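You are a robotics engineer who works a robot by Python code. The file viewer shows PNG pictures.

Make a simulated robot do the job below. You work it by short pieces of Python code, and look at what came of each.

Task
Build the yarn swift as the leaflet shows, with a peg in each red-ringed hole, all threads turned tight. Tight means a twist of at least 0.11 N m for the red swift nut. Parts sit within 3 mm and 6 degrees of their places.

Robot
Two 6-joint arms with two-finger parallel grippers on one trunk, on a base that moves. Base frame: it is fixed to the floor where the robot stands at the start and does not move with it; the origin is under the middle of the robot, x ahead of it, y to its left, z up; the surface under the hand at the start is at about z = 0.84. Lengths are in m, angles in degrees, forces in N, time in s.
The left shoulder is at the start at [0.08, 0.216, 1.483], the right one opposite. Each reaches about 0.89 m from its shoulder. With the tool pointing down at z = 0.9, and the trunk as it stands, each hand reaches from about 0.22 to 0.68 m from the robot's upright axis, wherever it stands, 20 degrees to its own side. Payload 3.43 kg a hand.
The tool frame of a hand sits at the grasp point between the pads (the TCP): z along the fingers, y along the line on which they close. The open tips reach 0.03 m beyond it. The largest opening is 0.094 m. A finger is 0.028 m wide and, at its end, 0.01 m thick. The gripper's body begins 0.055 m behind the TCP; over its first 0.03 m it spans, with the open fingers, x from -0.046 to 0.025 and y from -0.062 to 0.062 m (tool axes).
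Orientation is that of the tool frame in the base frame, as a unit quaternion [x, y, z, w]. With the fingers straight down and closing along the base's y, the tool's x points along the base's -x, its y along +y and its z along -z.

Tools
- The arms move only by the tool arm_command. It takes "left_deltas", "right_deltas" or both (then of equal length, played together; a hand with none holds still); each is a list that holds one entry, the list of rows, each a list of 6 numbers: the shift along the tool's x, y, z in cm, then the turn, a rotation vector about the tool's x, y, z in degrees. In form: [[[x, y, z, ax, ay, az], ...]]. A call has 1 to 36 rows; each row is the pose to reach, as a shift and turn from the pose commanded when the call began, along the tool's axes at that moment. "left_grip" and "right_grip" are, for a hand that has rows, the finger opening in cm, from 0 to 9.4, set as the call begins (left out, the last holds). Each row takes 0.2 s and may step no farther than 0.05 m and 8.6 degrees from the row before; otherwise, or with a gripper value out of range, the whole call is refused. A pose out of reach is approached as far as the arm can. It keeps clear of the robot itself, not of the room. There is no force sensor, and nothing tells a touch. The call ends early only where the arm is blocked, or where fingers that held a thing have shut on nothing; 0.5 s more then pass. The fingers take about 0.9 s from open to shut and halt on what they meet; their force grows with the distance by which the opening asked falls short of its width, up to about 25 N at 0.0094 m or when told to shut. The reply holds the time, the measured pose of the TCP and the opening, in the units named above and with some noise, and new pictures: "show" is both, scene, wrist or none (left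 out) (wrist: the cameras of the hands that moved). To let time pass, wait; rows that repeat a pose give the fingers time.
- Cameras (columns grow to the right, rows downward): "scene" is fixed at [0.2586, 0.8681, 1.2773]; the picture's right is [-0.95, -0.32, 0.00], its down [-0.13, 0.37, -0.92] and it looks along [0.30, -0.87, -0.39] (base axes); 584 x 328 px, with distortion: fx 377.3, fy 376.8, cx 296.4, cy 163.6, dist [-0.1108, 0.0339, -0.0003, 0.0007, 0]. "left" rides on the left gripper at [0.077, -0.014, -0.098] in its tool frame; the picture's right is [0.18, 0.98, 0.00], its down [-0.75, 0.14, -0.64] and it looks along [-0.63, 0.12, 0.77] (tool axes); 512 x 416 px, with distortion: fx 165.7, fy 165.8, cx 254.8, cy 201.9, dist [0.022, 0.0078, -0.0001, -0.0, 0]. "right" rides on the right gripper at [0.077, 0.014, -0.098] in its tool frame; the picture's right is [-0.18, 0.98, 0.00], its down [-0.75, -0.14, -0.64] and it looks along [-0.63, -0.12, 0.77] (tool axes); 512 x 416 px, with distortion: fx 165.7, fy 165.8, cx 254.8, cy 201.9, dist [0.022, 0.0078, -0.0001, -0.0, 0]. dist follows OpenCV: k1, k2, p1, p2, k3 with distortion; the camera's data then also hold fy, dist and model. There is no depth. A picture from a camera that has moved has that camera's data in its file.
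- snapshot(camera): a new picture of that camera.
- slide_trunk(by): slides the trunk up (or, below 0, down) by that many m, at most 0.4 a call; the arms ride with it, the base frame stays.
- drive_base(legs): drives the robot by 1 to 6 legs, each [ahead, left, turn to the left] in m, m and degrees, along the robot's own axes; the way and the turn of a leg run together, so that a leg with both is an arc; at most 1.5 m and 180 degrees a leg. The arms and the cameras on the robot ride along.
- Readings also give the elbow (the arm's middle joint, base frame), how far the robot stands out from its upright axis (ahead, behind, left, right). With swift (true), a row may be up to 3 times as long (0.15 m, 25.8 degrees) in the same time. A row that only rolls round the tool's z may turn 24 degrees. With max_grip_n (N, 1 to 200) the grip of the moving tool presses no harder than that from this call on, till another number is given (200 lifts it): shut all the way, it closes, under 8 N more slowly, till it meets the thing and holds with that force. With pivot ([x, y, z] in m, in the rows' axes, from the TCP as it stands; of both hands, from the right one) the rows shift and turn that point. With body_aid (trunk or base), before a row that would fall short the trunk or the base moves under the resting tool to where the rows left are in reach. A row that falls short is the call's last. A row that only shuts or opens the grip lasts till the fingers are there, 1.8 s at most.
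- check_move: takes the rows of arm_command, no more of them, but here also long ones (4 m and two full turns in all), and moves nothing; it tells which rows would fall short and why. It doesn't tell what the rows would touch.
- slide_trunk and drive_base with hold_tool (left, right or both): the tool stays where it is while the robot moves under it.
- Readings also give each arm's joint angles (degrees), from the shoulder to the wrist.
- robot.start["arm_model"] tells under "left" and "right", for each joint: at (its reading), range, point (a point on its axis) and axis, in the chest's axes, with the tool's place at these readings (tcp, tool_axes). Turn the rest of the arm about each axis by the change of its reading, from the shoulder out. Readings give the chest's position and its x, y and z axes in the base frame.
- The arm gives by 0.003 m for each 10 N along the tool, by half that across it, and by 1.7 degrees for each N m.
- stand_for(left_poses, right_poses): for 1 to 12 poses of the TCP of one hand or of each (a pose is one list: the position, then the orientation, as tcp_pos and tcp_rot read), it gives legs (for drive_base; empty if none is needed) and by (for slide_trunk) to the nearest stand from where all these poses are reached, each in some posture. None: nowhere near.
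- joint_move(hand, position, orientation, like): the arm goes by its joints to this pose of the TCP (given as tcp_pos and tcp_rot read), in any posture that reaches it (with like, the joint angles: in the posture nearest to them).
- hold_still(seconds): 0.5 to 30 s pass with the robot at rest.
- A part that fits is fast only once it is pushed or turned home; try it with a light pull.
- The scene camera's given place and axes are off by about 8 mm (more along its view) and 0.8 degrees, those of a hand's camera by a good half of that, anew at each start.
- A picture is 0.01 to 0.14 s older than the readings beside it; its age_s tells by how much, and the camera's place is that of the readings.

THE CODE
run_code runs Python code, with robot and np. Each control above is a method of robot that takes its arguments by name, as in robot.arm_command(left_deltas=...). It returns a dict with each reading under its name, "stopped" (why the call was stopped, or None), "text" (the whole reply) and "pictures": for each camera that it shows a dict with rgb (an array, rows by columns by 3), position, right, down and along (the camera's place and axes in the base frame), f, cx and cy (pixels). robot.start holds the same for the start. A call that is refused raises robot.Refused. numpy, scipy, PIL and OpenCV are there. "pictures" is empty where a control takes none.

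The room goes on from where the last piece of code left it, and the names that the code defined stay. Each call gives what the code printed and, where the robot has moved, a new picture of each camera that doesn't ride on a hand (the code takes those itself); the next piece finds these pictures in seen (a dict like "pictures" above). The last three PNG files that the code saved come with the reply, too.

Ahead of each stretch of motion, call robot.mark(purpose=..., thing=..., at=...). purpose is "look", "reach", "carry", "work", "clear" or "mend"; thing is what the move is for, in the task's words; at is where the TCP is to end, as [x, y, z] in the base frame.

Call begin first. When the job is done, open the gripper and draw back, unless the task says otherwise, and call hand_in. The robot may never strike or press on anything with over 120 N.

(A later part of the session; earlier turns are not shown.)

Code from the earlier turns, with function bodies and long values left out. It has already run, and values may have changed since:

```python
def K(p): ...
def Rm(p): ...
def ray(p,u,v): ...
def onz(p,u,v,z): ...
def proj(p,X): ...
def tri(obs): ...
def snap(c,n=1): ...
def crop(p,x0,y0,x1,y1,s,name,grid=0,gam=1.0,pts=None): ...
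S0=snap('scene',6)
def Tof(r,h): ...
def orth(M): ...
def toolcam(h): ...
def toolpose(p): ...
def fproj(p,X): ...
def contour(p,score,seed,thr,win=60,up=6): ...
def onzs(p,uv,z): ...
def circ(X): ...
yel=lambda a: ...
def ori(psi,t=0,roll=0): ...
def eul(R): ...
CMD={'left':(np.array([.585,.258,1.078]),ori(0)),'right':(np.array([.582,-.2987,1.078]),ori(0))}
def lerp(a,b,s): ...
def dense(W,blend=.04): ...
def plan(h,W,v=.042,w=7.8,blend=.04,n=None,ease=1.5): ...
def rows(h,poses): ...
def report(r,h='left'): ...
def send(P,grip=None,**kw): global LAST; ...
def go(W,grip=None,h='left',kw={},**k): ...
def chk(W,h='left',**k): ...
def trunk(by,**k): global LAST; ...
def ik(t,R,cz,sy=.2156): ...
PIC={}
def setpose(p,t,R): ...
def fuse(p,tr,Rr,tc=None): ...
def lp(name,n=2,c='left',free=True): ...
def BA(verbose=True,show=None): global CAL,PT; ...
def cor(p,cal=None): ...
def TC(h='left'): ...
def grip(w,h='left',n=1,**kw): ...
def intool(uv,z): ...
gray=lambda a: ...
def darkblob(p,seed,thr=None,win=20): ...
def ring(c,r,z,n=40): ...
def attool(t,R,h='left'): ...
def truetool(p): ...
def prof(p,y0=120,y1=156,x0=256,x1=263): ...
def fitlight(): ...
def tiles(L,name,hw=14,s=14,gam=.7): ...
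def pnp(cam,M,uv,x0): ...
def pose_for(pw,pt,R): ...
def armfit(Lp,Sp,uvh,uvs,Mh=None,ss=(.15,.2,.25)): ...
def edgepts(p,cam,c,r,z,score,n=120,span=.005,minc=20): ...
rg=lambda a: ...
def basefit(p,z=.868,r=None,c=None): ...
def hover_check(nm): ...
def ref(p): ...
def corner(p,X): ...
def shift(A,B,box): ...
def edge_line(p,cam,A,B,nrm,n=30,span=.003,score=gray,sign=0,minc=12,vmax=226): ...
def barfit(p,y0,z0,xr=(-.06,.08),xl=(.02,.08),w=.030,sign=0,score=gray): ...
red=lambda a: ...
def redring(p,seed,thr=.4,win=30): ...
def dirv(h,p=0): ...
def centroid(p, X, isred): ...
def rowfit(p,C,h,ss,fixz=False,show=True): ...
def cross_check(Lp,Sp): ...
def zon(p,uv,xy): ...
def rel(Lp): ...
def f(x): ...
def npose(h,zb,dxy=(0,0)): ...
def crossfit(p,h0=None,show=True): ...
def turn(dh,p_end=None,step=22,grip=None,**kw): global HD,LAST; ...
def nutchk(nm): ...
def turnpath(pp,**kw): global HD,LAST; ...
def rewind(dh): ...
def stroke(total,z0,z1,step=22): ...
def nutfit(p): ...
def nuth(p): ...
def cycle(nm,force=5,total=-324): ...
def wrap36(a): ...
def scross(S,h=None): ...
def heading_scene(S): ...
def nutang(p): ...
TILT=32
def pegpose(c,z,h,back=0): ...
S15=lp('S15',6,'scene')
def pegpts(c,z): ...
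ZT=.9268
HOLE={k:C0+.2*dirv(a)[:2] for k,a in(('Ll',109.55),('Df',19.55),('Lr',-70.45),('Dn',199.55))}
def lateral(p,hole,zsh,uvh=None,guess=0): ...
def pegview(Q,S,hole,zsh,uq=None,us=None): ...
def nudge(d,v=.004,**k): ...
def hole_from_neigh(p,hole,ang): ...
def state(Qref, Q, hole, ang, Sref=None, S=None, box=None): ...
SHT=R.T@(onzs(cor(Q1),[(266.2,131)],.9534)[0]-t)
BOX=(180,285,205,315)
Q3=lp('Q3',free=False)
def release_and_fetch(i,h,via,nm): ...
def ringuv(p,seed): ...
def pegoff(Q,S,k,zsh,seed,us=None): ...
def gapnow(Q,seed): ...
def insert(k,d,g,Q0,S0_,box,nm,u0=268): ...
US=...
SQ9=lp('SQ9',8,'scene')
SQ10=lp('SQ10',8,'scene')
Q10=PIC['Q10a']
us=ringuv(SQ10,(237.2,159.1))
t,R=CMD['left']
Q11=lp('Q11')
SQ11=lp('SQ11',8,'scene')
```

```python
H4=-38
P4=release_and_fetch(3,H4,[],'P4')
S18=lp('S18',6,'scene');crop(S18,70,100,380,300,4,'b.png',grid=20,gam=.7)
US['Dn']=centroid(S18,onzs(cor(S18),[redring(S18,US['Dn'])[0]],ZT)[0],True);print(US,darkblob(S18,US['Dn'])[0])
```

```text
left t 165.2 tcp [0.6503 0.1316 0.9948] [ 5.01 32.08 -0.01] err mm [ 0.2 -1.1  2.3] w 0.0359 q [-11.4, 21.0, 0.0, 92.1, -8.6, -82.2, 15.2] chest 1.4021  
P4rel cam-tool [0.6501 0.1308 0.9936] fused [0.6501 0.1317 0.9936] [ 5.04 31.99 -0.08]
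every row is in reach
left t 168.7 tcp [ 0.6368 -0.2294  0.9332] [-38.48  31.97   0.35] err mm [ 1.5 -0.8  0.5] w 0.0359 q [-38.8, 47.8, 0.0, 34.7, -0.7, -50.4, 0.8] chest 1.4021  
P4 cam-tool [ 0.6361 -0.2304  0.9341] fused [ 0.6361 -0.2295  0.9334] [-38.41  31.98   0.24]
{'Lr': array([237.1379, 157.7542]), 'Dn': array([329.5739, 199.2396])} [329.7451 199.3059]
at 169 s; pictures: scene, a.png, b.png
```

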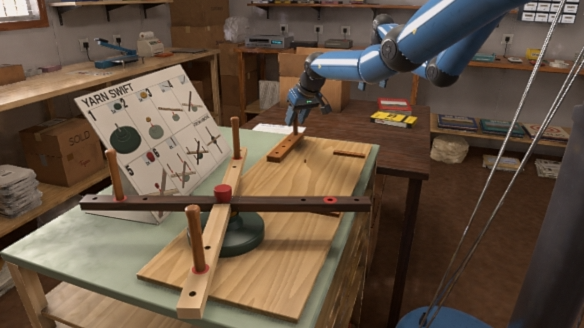

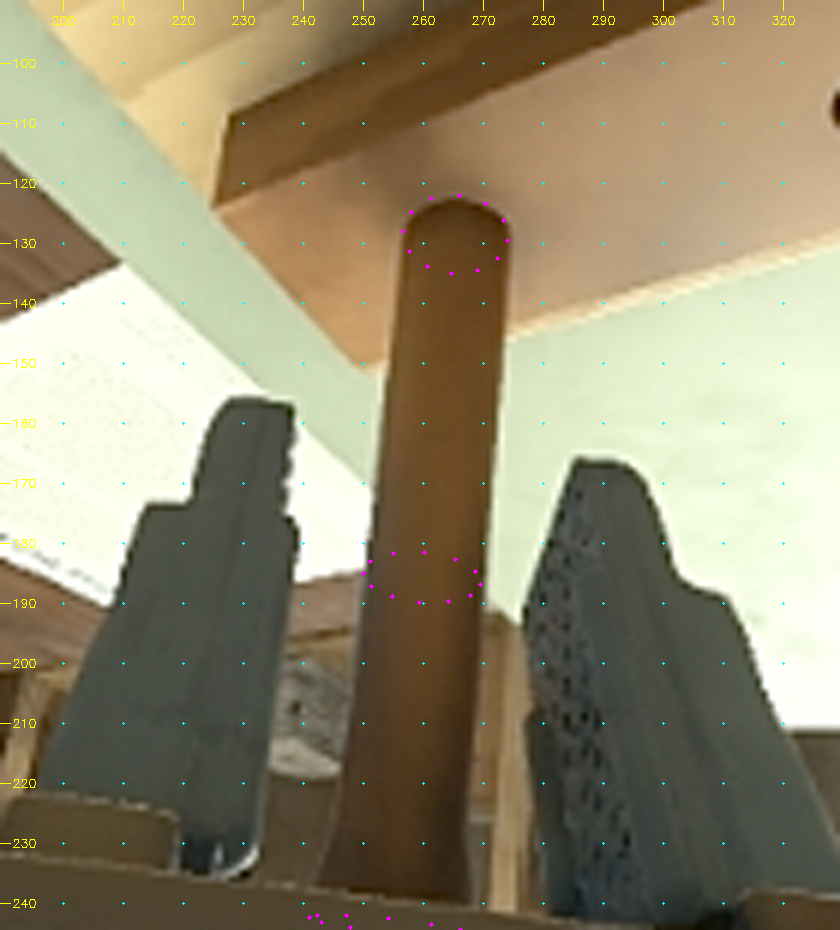

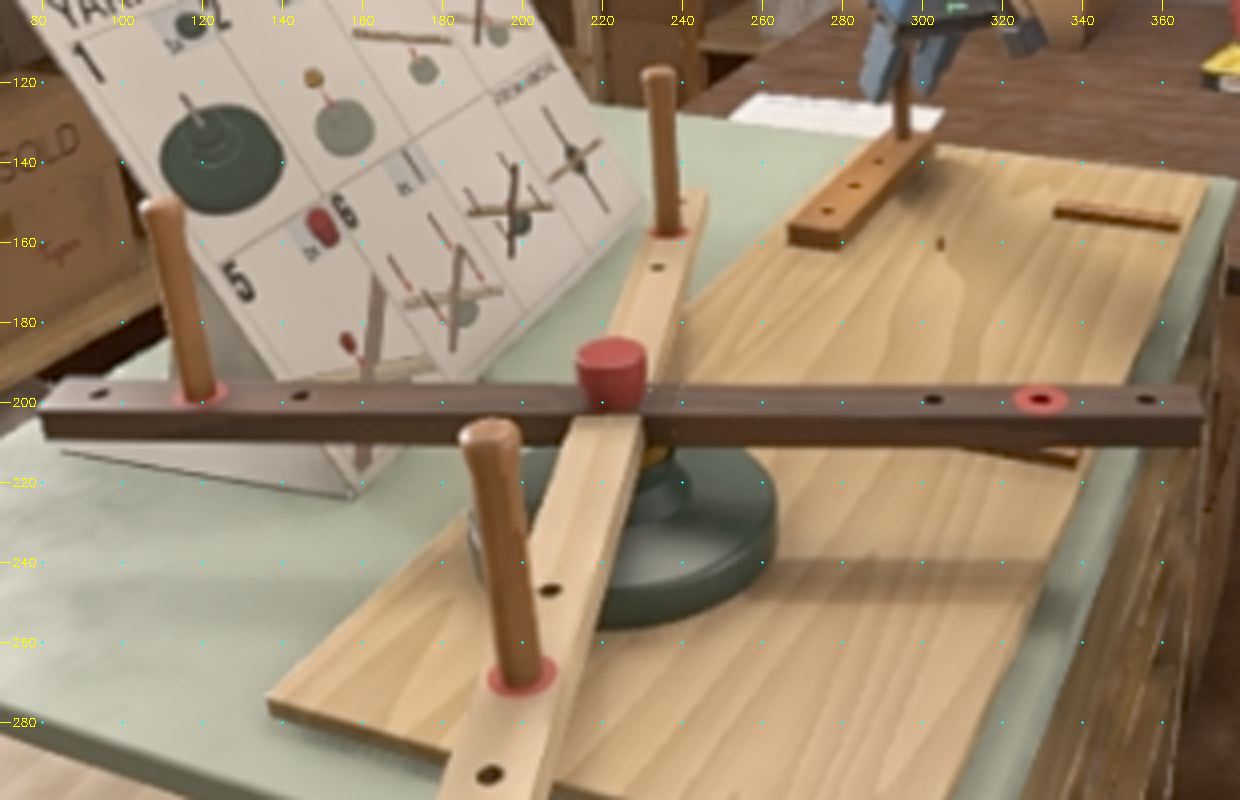

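```python
r=grip(0);P4c=lp('P4c')
HH=8;hp=HOLE['Dn']+[.002,.0003]
robot.mark(purpose='carry',thing='peg',at=list(pegpose(hp,.981,HH)[0]))
trunk(.09)
W=[pegpose((.50,.05),1.035,-15),pegpose(hp,1.035,HH),pegpose(hp,1.002,HH)]
c=robot.check_move(left_deltas=rows('left',plan('left',W,blend=.05,ease=2)))['text'];print(c)
if 'every row' in c:
    r=go(W,blend=.05,ease=2)
    Q13=lp('Q13');SQ13=lp('SQ13',8,'scene')
    crop(Q13,190,40,340,245,4,'b.png',grid=10,gam=.7,pts=fproj(cor(Q13),ring(HOLE['Dn'],.004,ZT,12)))
    o,g=pegoff(Q13,SQ13,'Dn',.947,fproj(cor(Q13),np.r_[HOLE['Dn'],ZT])[0]+[0,1.7])
```

```text
left t 169.5 tcp [ 0.6369 -0.2279  0.9348] [-38.48  31.97   0.35] err mm [1.6 0.7 2.1] w 0.0189 q [-38.7, 47.7, 0.0, 34.8, -0.6, -50.5, 0.7] chest 1.4021  
P4c cam-tool [ 0.6373 -0.229   0.9342] fused [ 0.6365 -0.2285  0.9339] [-38.45  31.91   0.34]
left t 171.2 tcp [ 0.6375 -0.2284  1.0236] [-38.48  31.97   0.35] err mm [2.2 0.2 0.9] w 0.0189 q [-38.7, 48.0, 0.0, 34.2, -0.6, -50.2, 0.7] chest 1.4928  
right t 171.2 tcp [ 0.4499 -0.57    1.0887] [-40.1    8.05   0.01] err mm [-0.1  0.   0.7] w 0.094 q [44.0, 24.5, 0.0, 92.9, 0.6, -109.4, -3.7] chest 1.4928  
every row is in reach
left t 174.9 tcp [0.3942 0.2552 1.0152] [ 8.04 32.1  -0.17] err mm [1.1 0.7 0.5] w 0.0189 q [6.7, -23.4, 0.0, 127.8, -0.6, -72.2, 1.4] chest 1.4928  
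Q13 cam-tool [0.3948 0.2548 1.014 ] fused [0.394  0.2548 1.0146] [ 8.09 32.08 -0.2 ]
ring [0.4026 0.2551 0.0125] 0.06 [266.28 111.51]
left hole uv [266.3 111.5] n [-0.2655  0.9641]
[[-12.   -10.5   -9.    -7.5    2.     5.     8.    11.    14.    20.    26.  ]
 [  0.     0.    -0.1    0.    -1.7   -1.3   -0.95  -1.45  -0.55  -0.3    0.1 ]
 [  8.6    8.6    8.     7.8   17.8   17.4   17.1   18.3   15.5   15.8   14.4 ]]
scene hole uv [329.6 199.2] n [0.9713 0.2377]
[[-12.   -10.5   -9.    -7.5    2.     5.     8.    11.    14.    20.    26.  ]
 [ -0.35  -0.3   -0.25  -0.25  -0.3   -0.45  -0.6   -0.6   -0.55  -0.55  -0.45]
 [  8.3    8.4    8.5    8.7   15.    14.5   14.2   14.2   14.3   14.5   14.9 ]]
offset mm [ 0.16 -1.3 ] shoulder gap 22.0
at 175 s; pictures: scene, b.png, a.png
```

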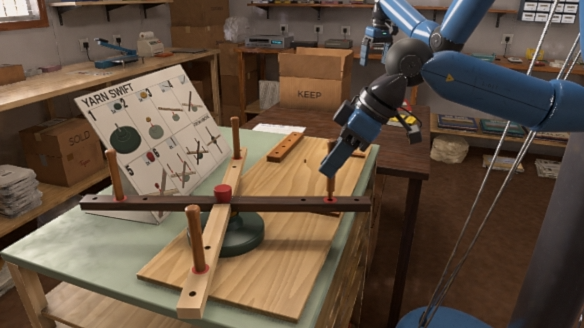

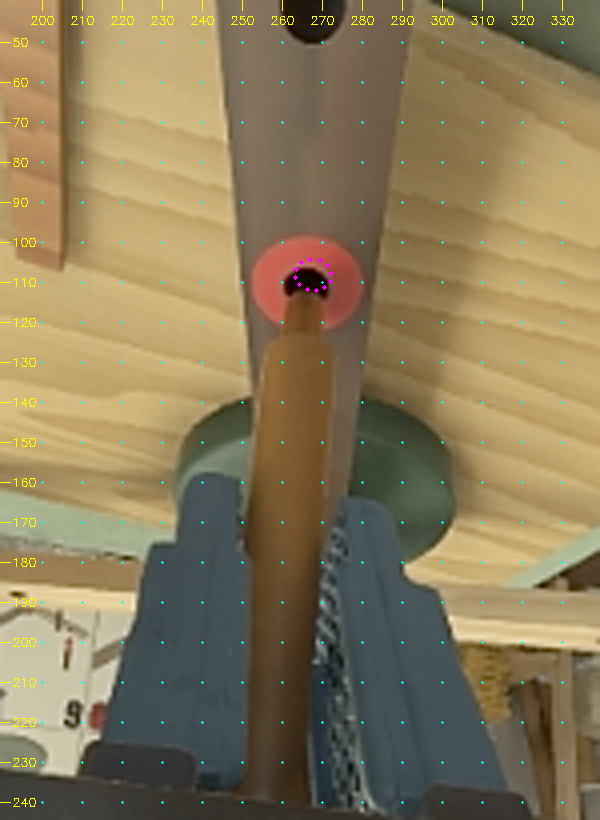

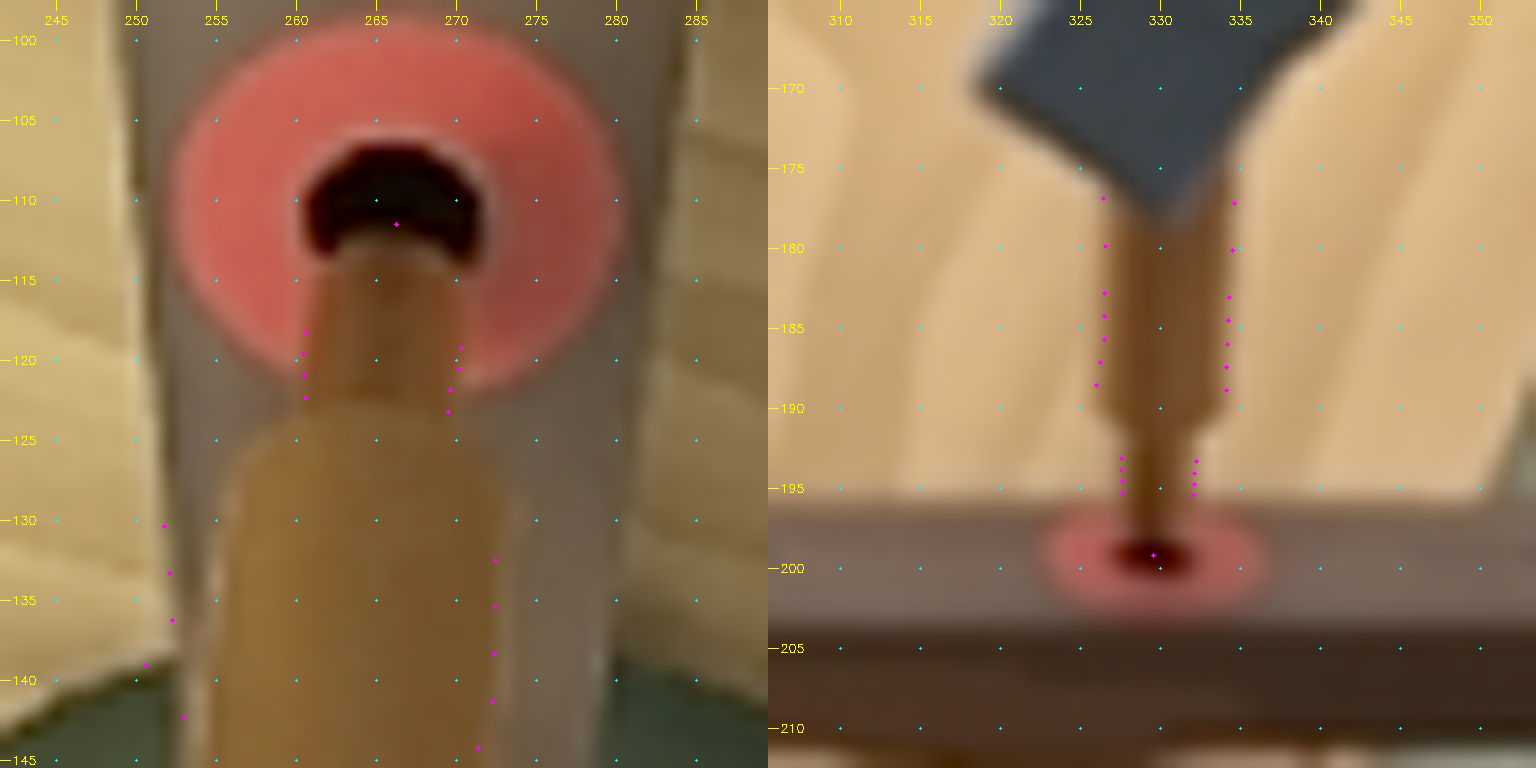

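```python
SHT=SHT+CMD['left'][1].T@np.array([0,0,-.0016])
g=gapnow(Q13,(266.3,111.5))
insert('Dn',(.2,.05),g,Q13,SQ13,(350,190,376,214),'Q14',266)
```

```text
ring [0.4026 0.2551 0.0125] 0.07 [266.28 111.5 ]
gap 20.2
left t 175.9 tcp [0.3958 0.2552 1.0062] [ 8.05 32.24 -0.18] err mm [2.5 0.7 0.7] w 0.0189 q [6.7, -23.3, 0.0, 126.2, -0.6, -70.8, 1.4] chest 1.4928  
Q14a cam-tool [0.3961 0.2531 1.0065] fused [0.396  0.2542 1.0063] [ 8.07 32.07 -0.21]
ring [0.4001 0.2534 0.0123] 0.07 [266.04 114.57]
gap 16.6
swift shift [-0.4833  1.8912]
at 176 s; pictures: scene, a.png
```

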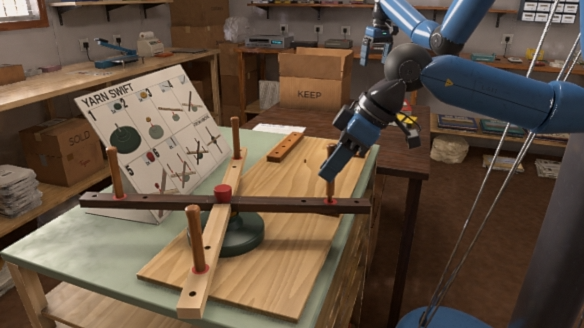

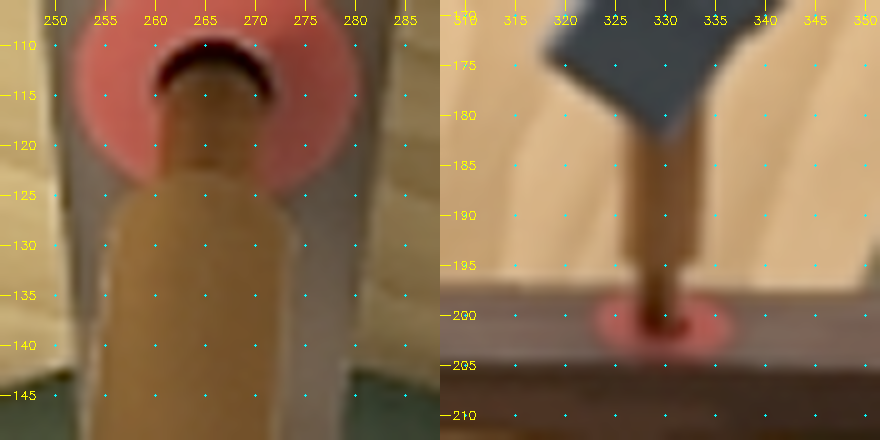

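```python
SQ14=lp('SQ14',8,'scene');Q14=PIC['Q14a']
h1=darkblob(SQ14,(303,201))[0]-darkblob(SQ13,(303,199.3))[0];h2=darkblob(SQ14,(356,201.5))[0]-darkblob(SQ13,(356,199.3))[0];print(h1,h2)
o,g=pegoff(Q14,SQ14,'Dn',.942,(266,114.6),US['Dn']+(h1+h2)/2)
```

```text
[-0.7903  0.7311] [-0.0105  2.0156]
ring [0.4001 0.2533 0.0122] 0.06 [266.04 114.54]
left hole uv [266.  114.5] n [-0.2655  0.9641]
[[-12.   -10.5   -9.    -7.5    2.     5.     8.    11.    14.    20.    26.  ]
 [ -0.05  -0.15  -0.15  -0.1   -1.85  -1.75  -1.45  -1.1   -0.9   -0.35  -0.05]
 [  8.7    8.3    8.1    8.    17.5   17.5   17.3   17.    16.8   15.3   14.1 ]]
scene hole uv [329.2 200.6] n [0.9711 0.2388]
[[-12.   -10.5   -9.    -7.5    2.     5.     8.    11.    14.    20.    26.  ]
 [ -0.05  -0.1   -0.1   -0.1   -0.25  -0.3   -0.4   -0.6   -0.65  -0.6   -0.25]
 [  7.3    7.2    7.4    7.6   14.7   14.8   14.8   15.    14.9   15.    15.3 ]]
offset mm [ 0.37 -1.4 ] shoulder gap 16.7
at 176 s; pictures: a.png
```

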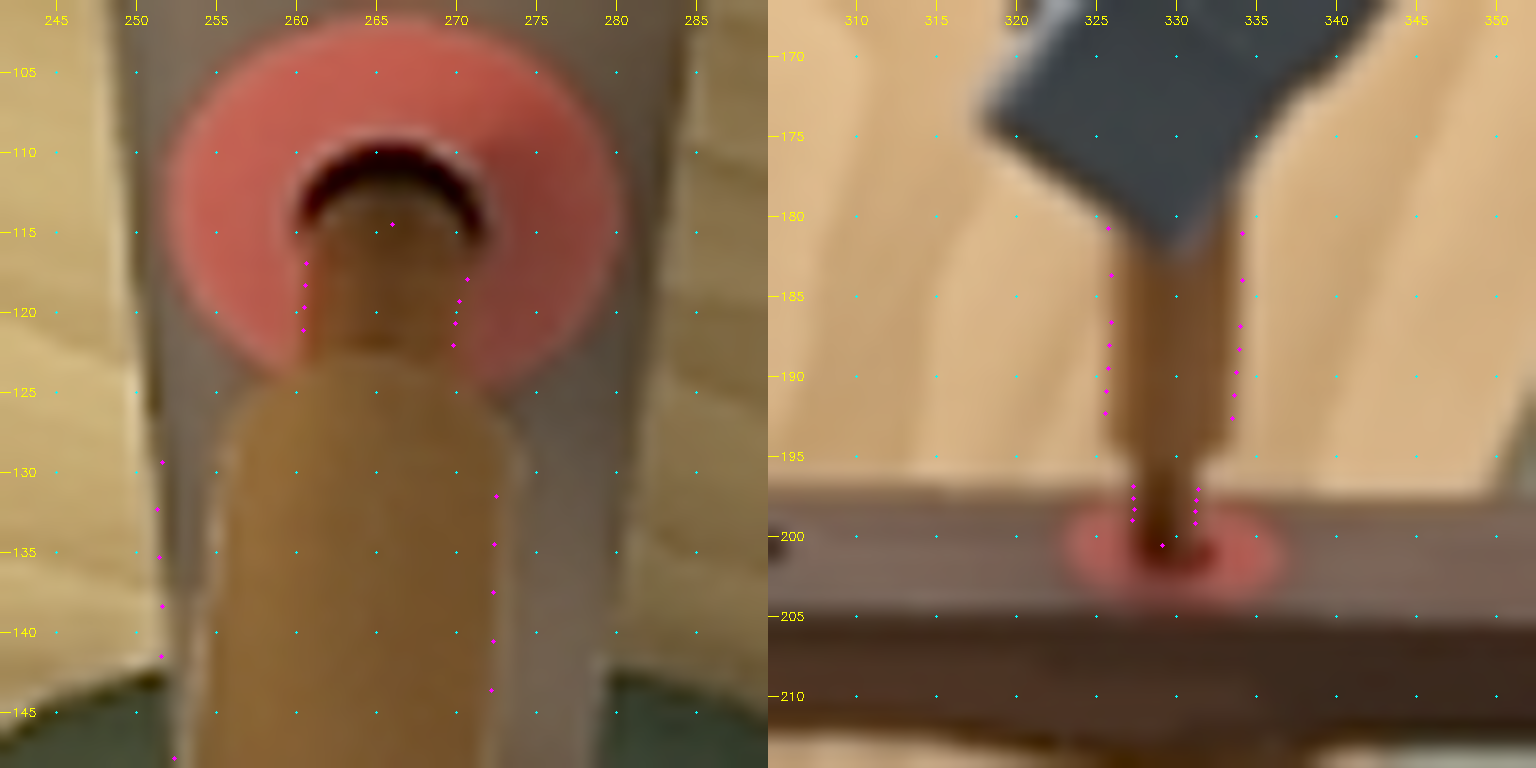

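```python
t,R=CMD['left'];d=-.00125*np.array([.97,.24,0])
robot.mark(purpose='mend',thing='peg',at=list(t+d+[0,0,.004]))
r=send({'left':[(t+[0,0,.0025],R),(t+d*.6+[0,0,.004],R),(t+d+[0,0,.0035],R)]})
Q15=lp('Q15');SQ15=lp('SQ15',8,'scene');print(shift(SQ13,SQ15,(350,190,376,214))[:2])
o,g=pegoff(Q15,SQ15,'Dn',.942,(266,116))
```

```text
left t 176.6 tcp [0.3928 0.2552 1.0099] [ 8.05 32.24 -0.18] err mm [0.8 1.  0.9] w 0.0189 q [6.8, -23.5, 0.0, 127.1, -0.5, -71.5, 1.3] chest 1.4928  
Q15 cam-tool [0.3941 0.2533 1.01  ] fused [0.393  0.2543 1.0097] [ 8.08 32.14 -0.2 ]
[ 0.0037 -0.0292]
ring [0.401  0.2538 0.0125] 0.06 [265.22 114.98]
left hole uv [265.2 115. ] n [-0.26    0.9656]
[[-12.   -10.5   -9.    -7.5    2.     5.     8.    11.    14.    20.    26.  ]
 [  0.     0.55   0.65   0.8   -1.4   -1.35  -1.05  -0.55  -0.5    0.2    0.65]
 [  9.4    8.5    8.7    8.6   18.4   18.5   18.3   17.7   17.    15.8   14.5 ]]
scene hole uv [329.6 199.2] n [0.9713 0.2377]
[[-12.   -10.5   -9.    -7.5    2.     5.     8.    11.    14.    20.    26.  ]
 [ -0.4    0.05  -0.6   -0.6   -0.8   -0.8   -0.85  -0.95  -0.95  -0.75  -0.7 ]
 [  7.4    6.3    7.8    8.2   14.4   14.4   14.5   14.5   14.5   14.7   15.  ]]
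offset mm [-0.15 -1.13] shoulder gap 16.5
at 177 s; pictures: scene, a.png
```

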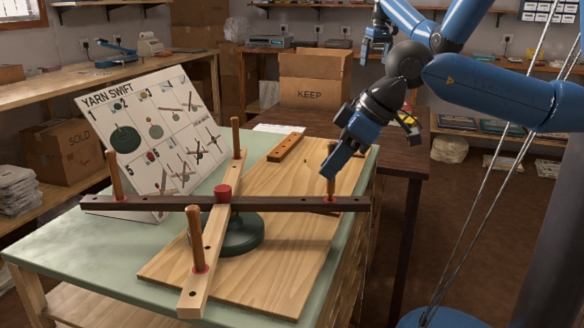

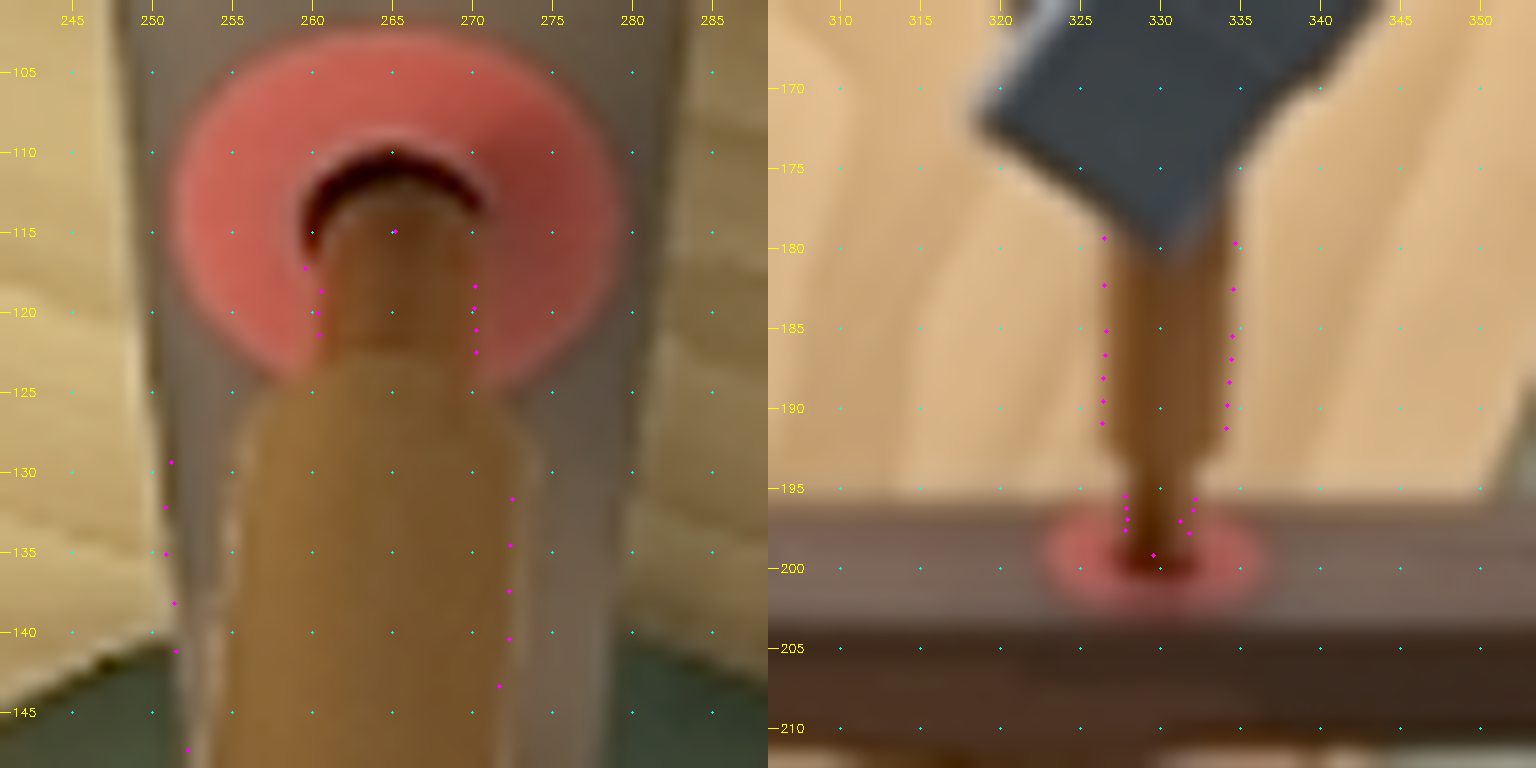

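```python
robot.mark(purpose='carry',thing='peg',at=list(CMD['left'][0]-[0,0,.0165]))
t,R=CMD['left'];d=np.array([.0001,-.00055,0])
r=send({'left':[(t+d,R),(t+d-[0,0,.002],R),(t+d-[0,0,.004],R)]})
Q16=lp('Q16',free=False);S=lp('SQ16',6,'scene');g1=gapnow(Q16,(265.5,118));sw=shift(SQ13,S,(350,190,376,214))[:2];print(sw)
T=[(Q16,(266,122),None),(S,US['Dn']+[0,-8],None)]
if g1<13.6 and abs(sw[1])<.35:
    robot.mark(purpose='work',thing='peg',at=list(CMD['left'][0]-[0,0,g1/1000]))
    r=nudge((0,0,-(g1+1.3)),v=.004)
    Q17=lp('Q17',free=False);S=lp('SQ17',3,'scene');g1=gapnow(Q17,(265,129));print(shift(SQ13,S,(350,190,376,214))[:2])
    T+=[(Q17,(266,128),None),(S,US['Dn']+[0,-8],None)]
tiles(T,'a.png',hw=20,s=11)
```

```text
left t 177.5 tcp [0.3941 0.2526 1.0056] [ 8.05 32.24 -0.18] err mm [ 2.  -1.1  0.6] w 0.0189 q [6.4, -23.6, 0.0, 126.3, -0.8, -70.6, 1.7] chest 1.4928  
Q16 cam-tool [0.394  0.2548 1.0049] fused [0.3941 0.2537 1.0053] [ 8.05 32.11 -0.19]
ring [0.4027 0.2545 0.0124] 0.07 [265.87 119.88]
gap 10.6
[ 0.0126 -0.0723]
left t 178.8 tcp [0.393  0.2533 0.9943] [ 8.05 32.24 -0.18] err mm [ 0.9 -0.4  1.2] w 0.0189 q [6.5, -23.8, 0.0, 124.4, -0.7, -68.5, 1.7] chest 1.4928  
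Q17 cam-tool [0.3942 0.2535 0.9942] fused [0.3936 0.2534 0.9943] [ 8.09 32.15 -0.22]
ring [0.4025 0.254  0.0124] 0.07 [264.47 129.99]
gap -0.7
[ 0.0643 -0.2268]
at 179 s; pictures: scene, a.png
```

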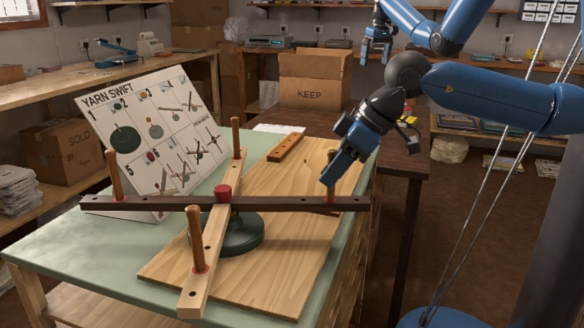

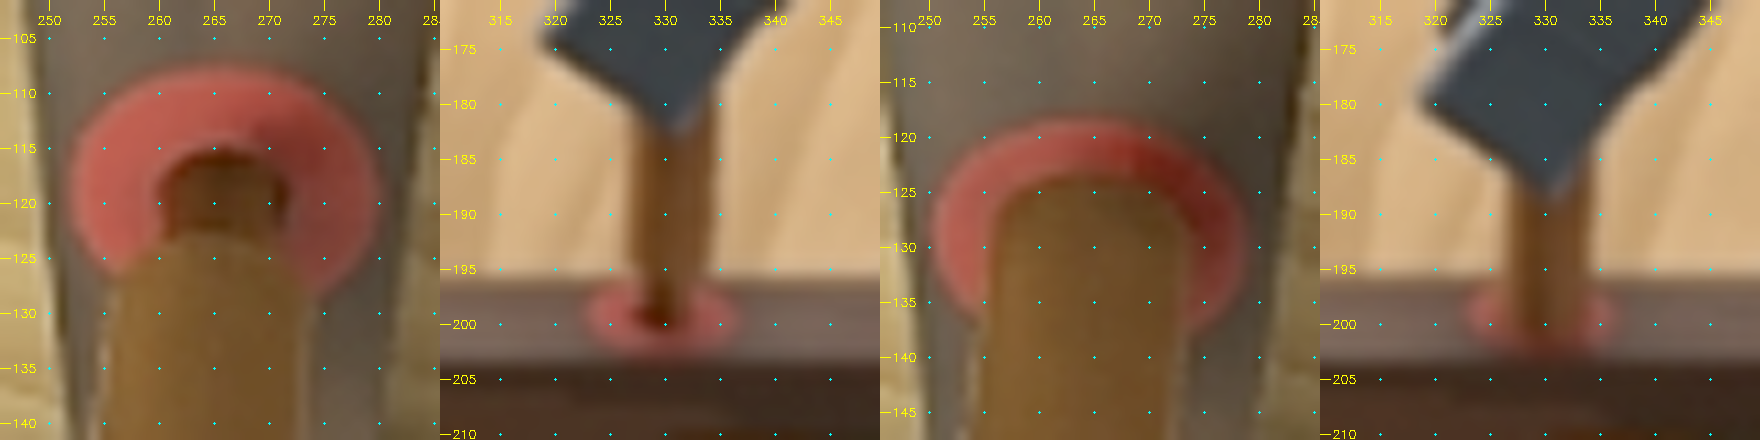

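```python
t,R=CMD['left']
W=[(t-.085*R[:,2]+[0,0,.005],R),((.44,.05,1.16),ori(-20,TILT))]
robot.mark(purpose='clear',thing='peg',at=[.44,.05,1.16])
c=robot.check_move(left_deltas=rows('left',plan('left',W,blend=.02)))['text'];print(c)
r=send({'left':[(t,R)]*2},grip=.05)
Q18=lp('Q18')
if 'every row' in c:
    r=go(W,blend=.02)
SF=lp('SF',8,'scene');LF=lp('LF')
crop(SF,60,95,390,328,4,'a.png',gam=.8);crop(LF,0,0,512,260,3,'b.png',gam=.8)
tiles([(PIC[k],(266,132),None) for k in('P2rel','P3rel','P4rel','Q18')],'c.png',hw=20,s=10)
```

```text
every row is in reach
left t 179.7 tcp [0.3931 0.2532 0.994 ] [ 8.04 32.1  -0.17] err mm [ 1.  -0.5  0.9] w 0.05 q [6.4, -23.7, 0.0, 124.4, -0.8, -68.5, 1.7] chest 1.4928  
Q18 cam-tool [0.3943 0.2534 0.994 ] fused [0.3932 0.2534 0.9937] [ 8.08 32.08 -0.2 ]
left t 182.3 tcp [0.4401 0.0497 1.1615] [-19.92  32.15   0.11] err mm [ 0.1 -0.3  1.5] w 0.05 q [-26.6, 0.8, 0.0, 135.5, -3.7, -104.3, 4.8] chest 1.4928  
LF cam-tool [0.4403 0.0486 1.1604] fused [0.4401 0.0494 1.1606] [-19.92  32.04   0.03]
at 182 s; pictures: scene, a.png, b.png, c.png
```

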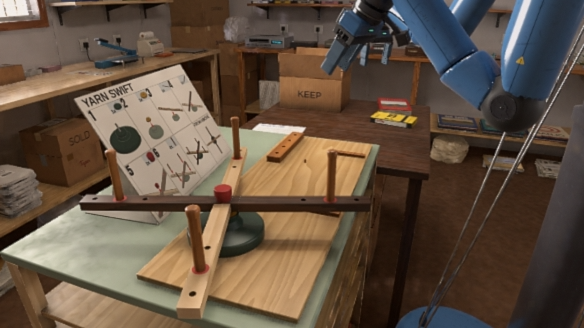

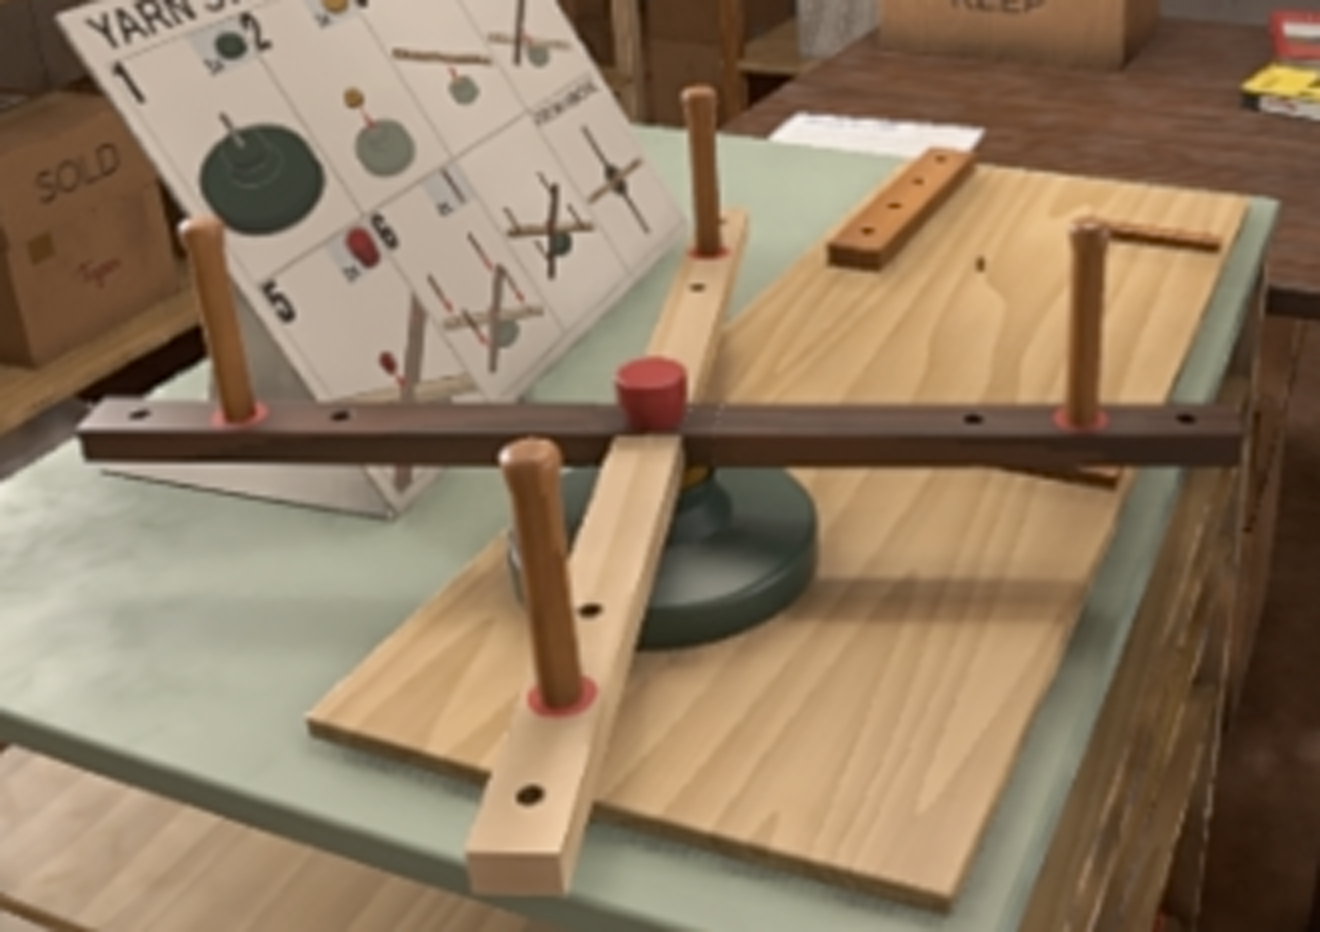

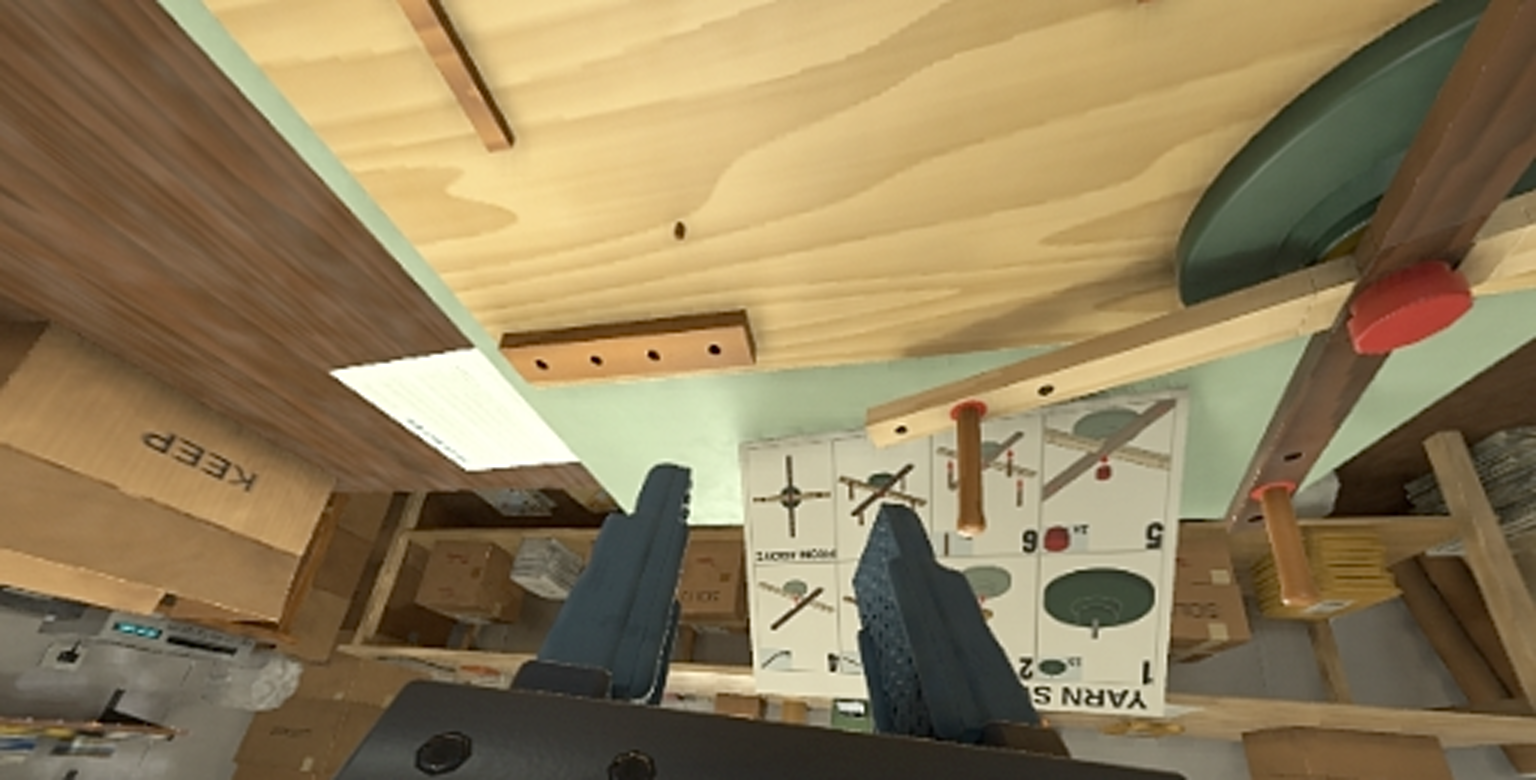

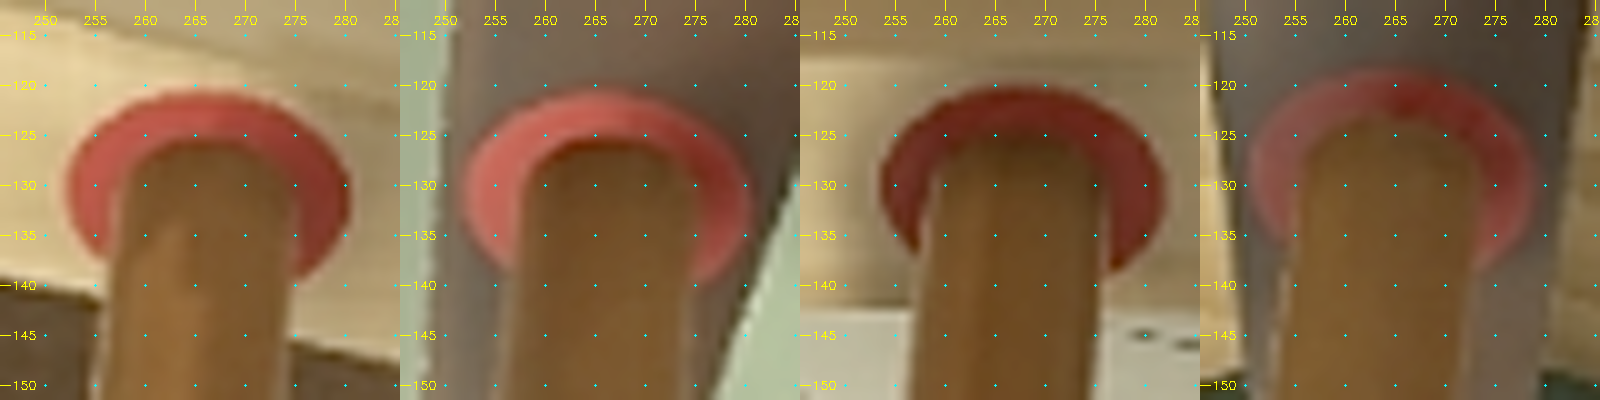

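```python
print('nut',shift(S15,SF,(210,182,234,196))[:2],'leaflet',shift(S0,SF,(90,90,150,140))[:2],'base',shift(S0,SF,(250,214,266,228))[:2],'board',shift(S0,SF,(130,262,160,285))[:2])
pts=[]
for k in HOLE:
    H=np.r_[HOLE[k],ZT];pts+=list(fproj(cor(SF),np.r_[ring(H,.0124,ZT,12),ring(H,.008,ZT+.099,12)]))
crop(SF,90,105,350,290,5,'a.png',gam=.8,pts=pts)
tiles([(S15,(222,193),None),(SF,(222,193),None)],'b.png',hw=15,s=18)
```

```text
nut [-0.0089  0.014 ] leaflet [0.0017 0.0026] base [-0.564  -0.8814] board [ 0.0396 -0.0361]
at 182 s; pictures: a.png, b.png
```

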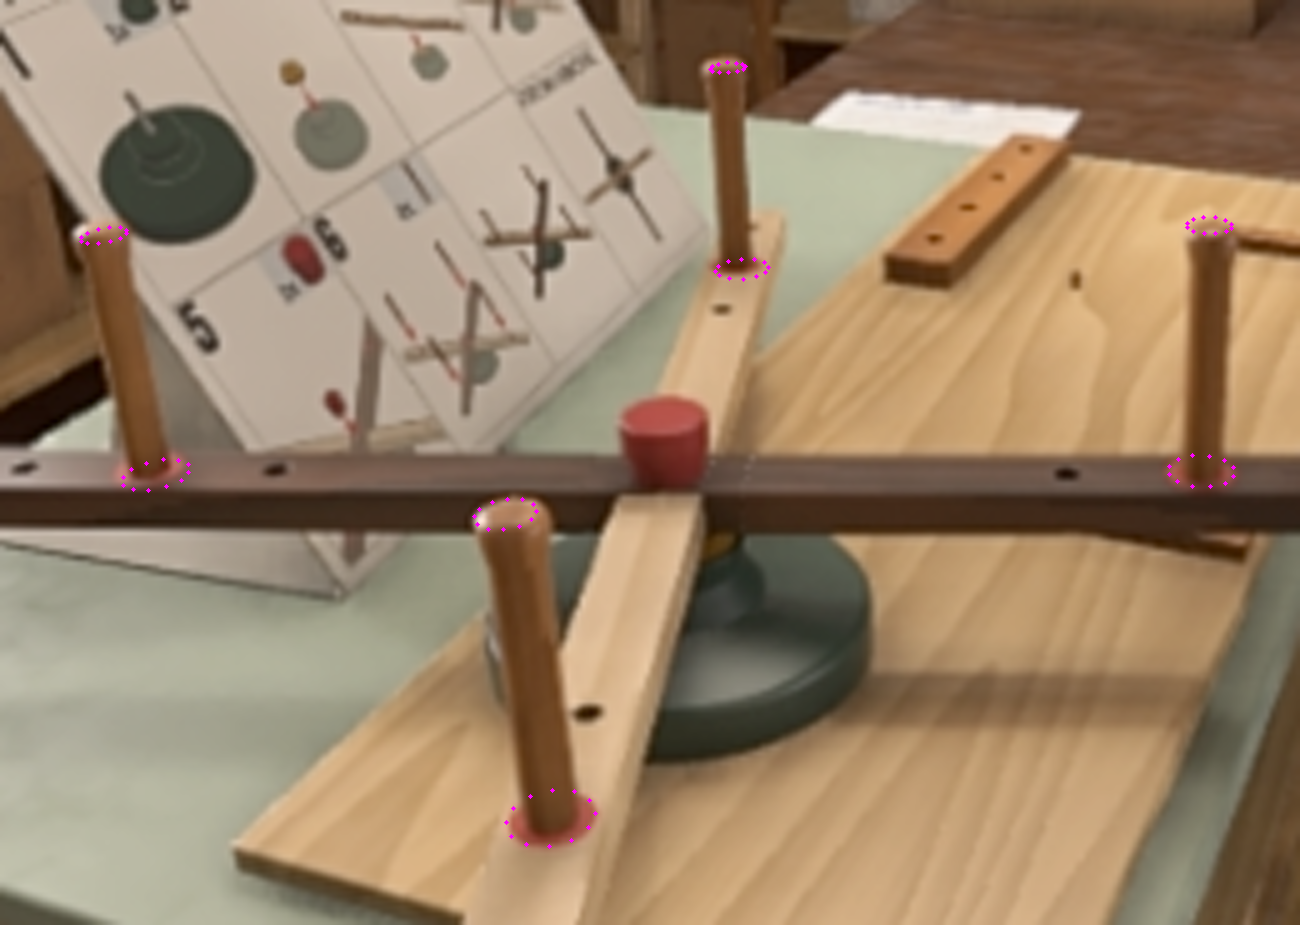

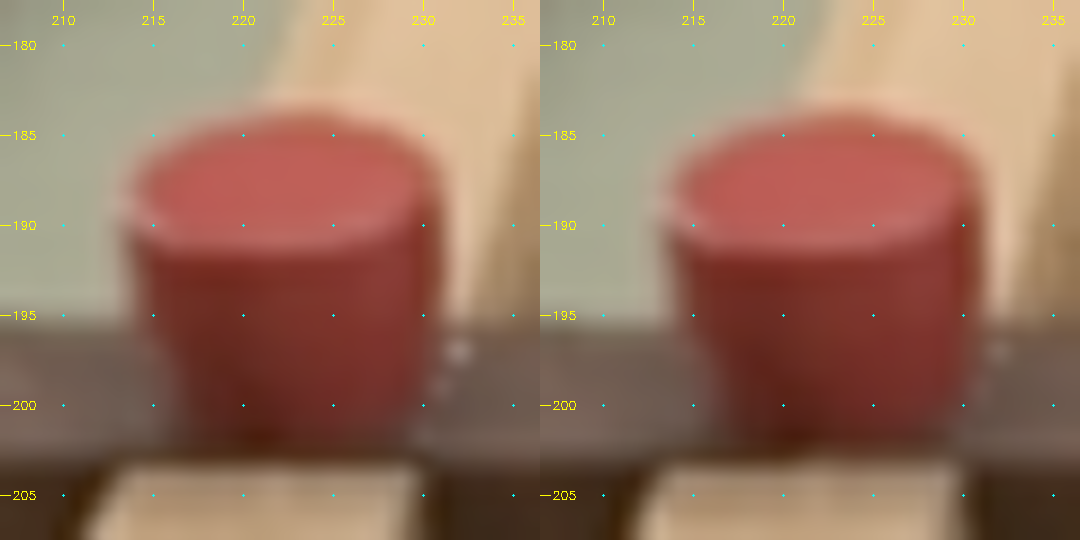

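Request:
hand_in()

```text
Handed in.
```

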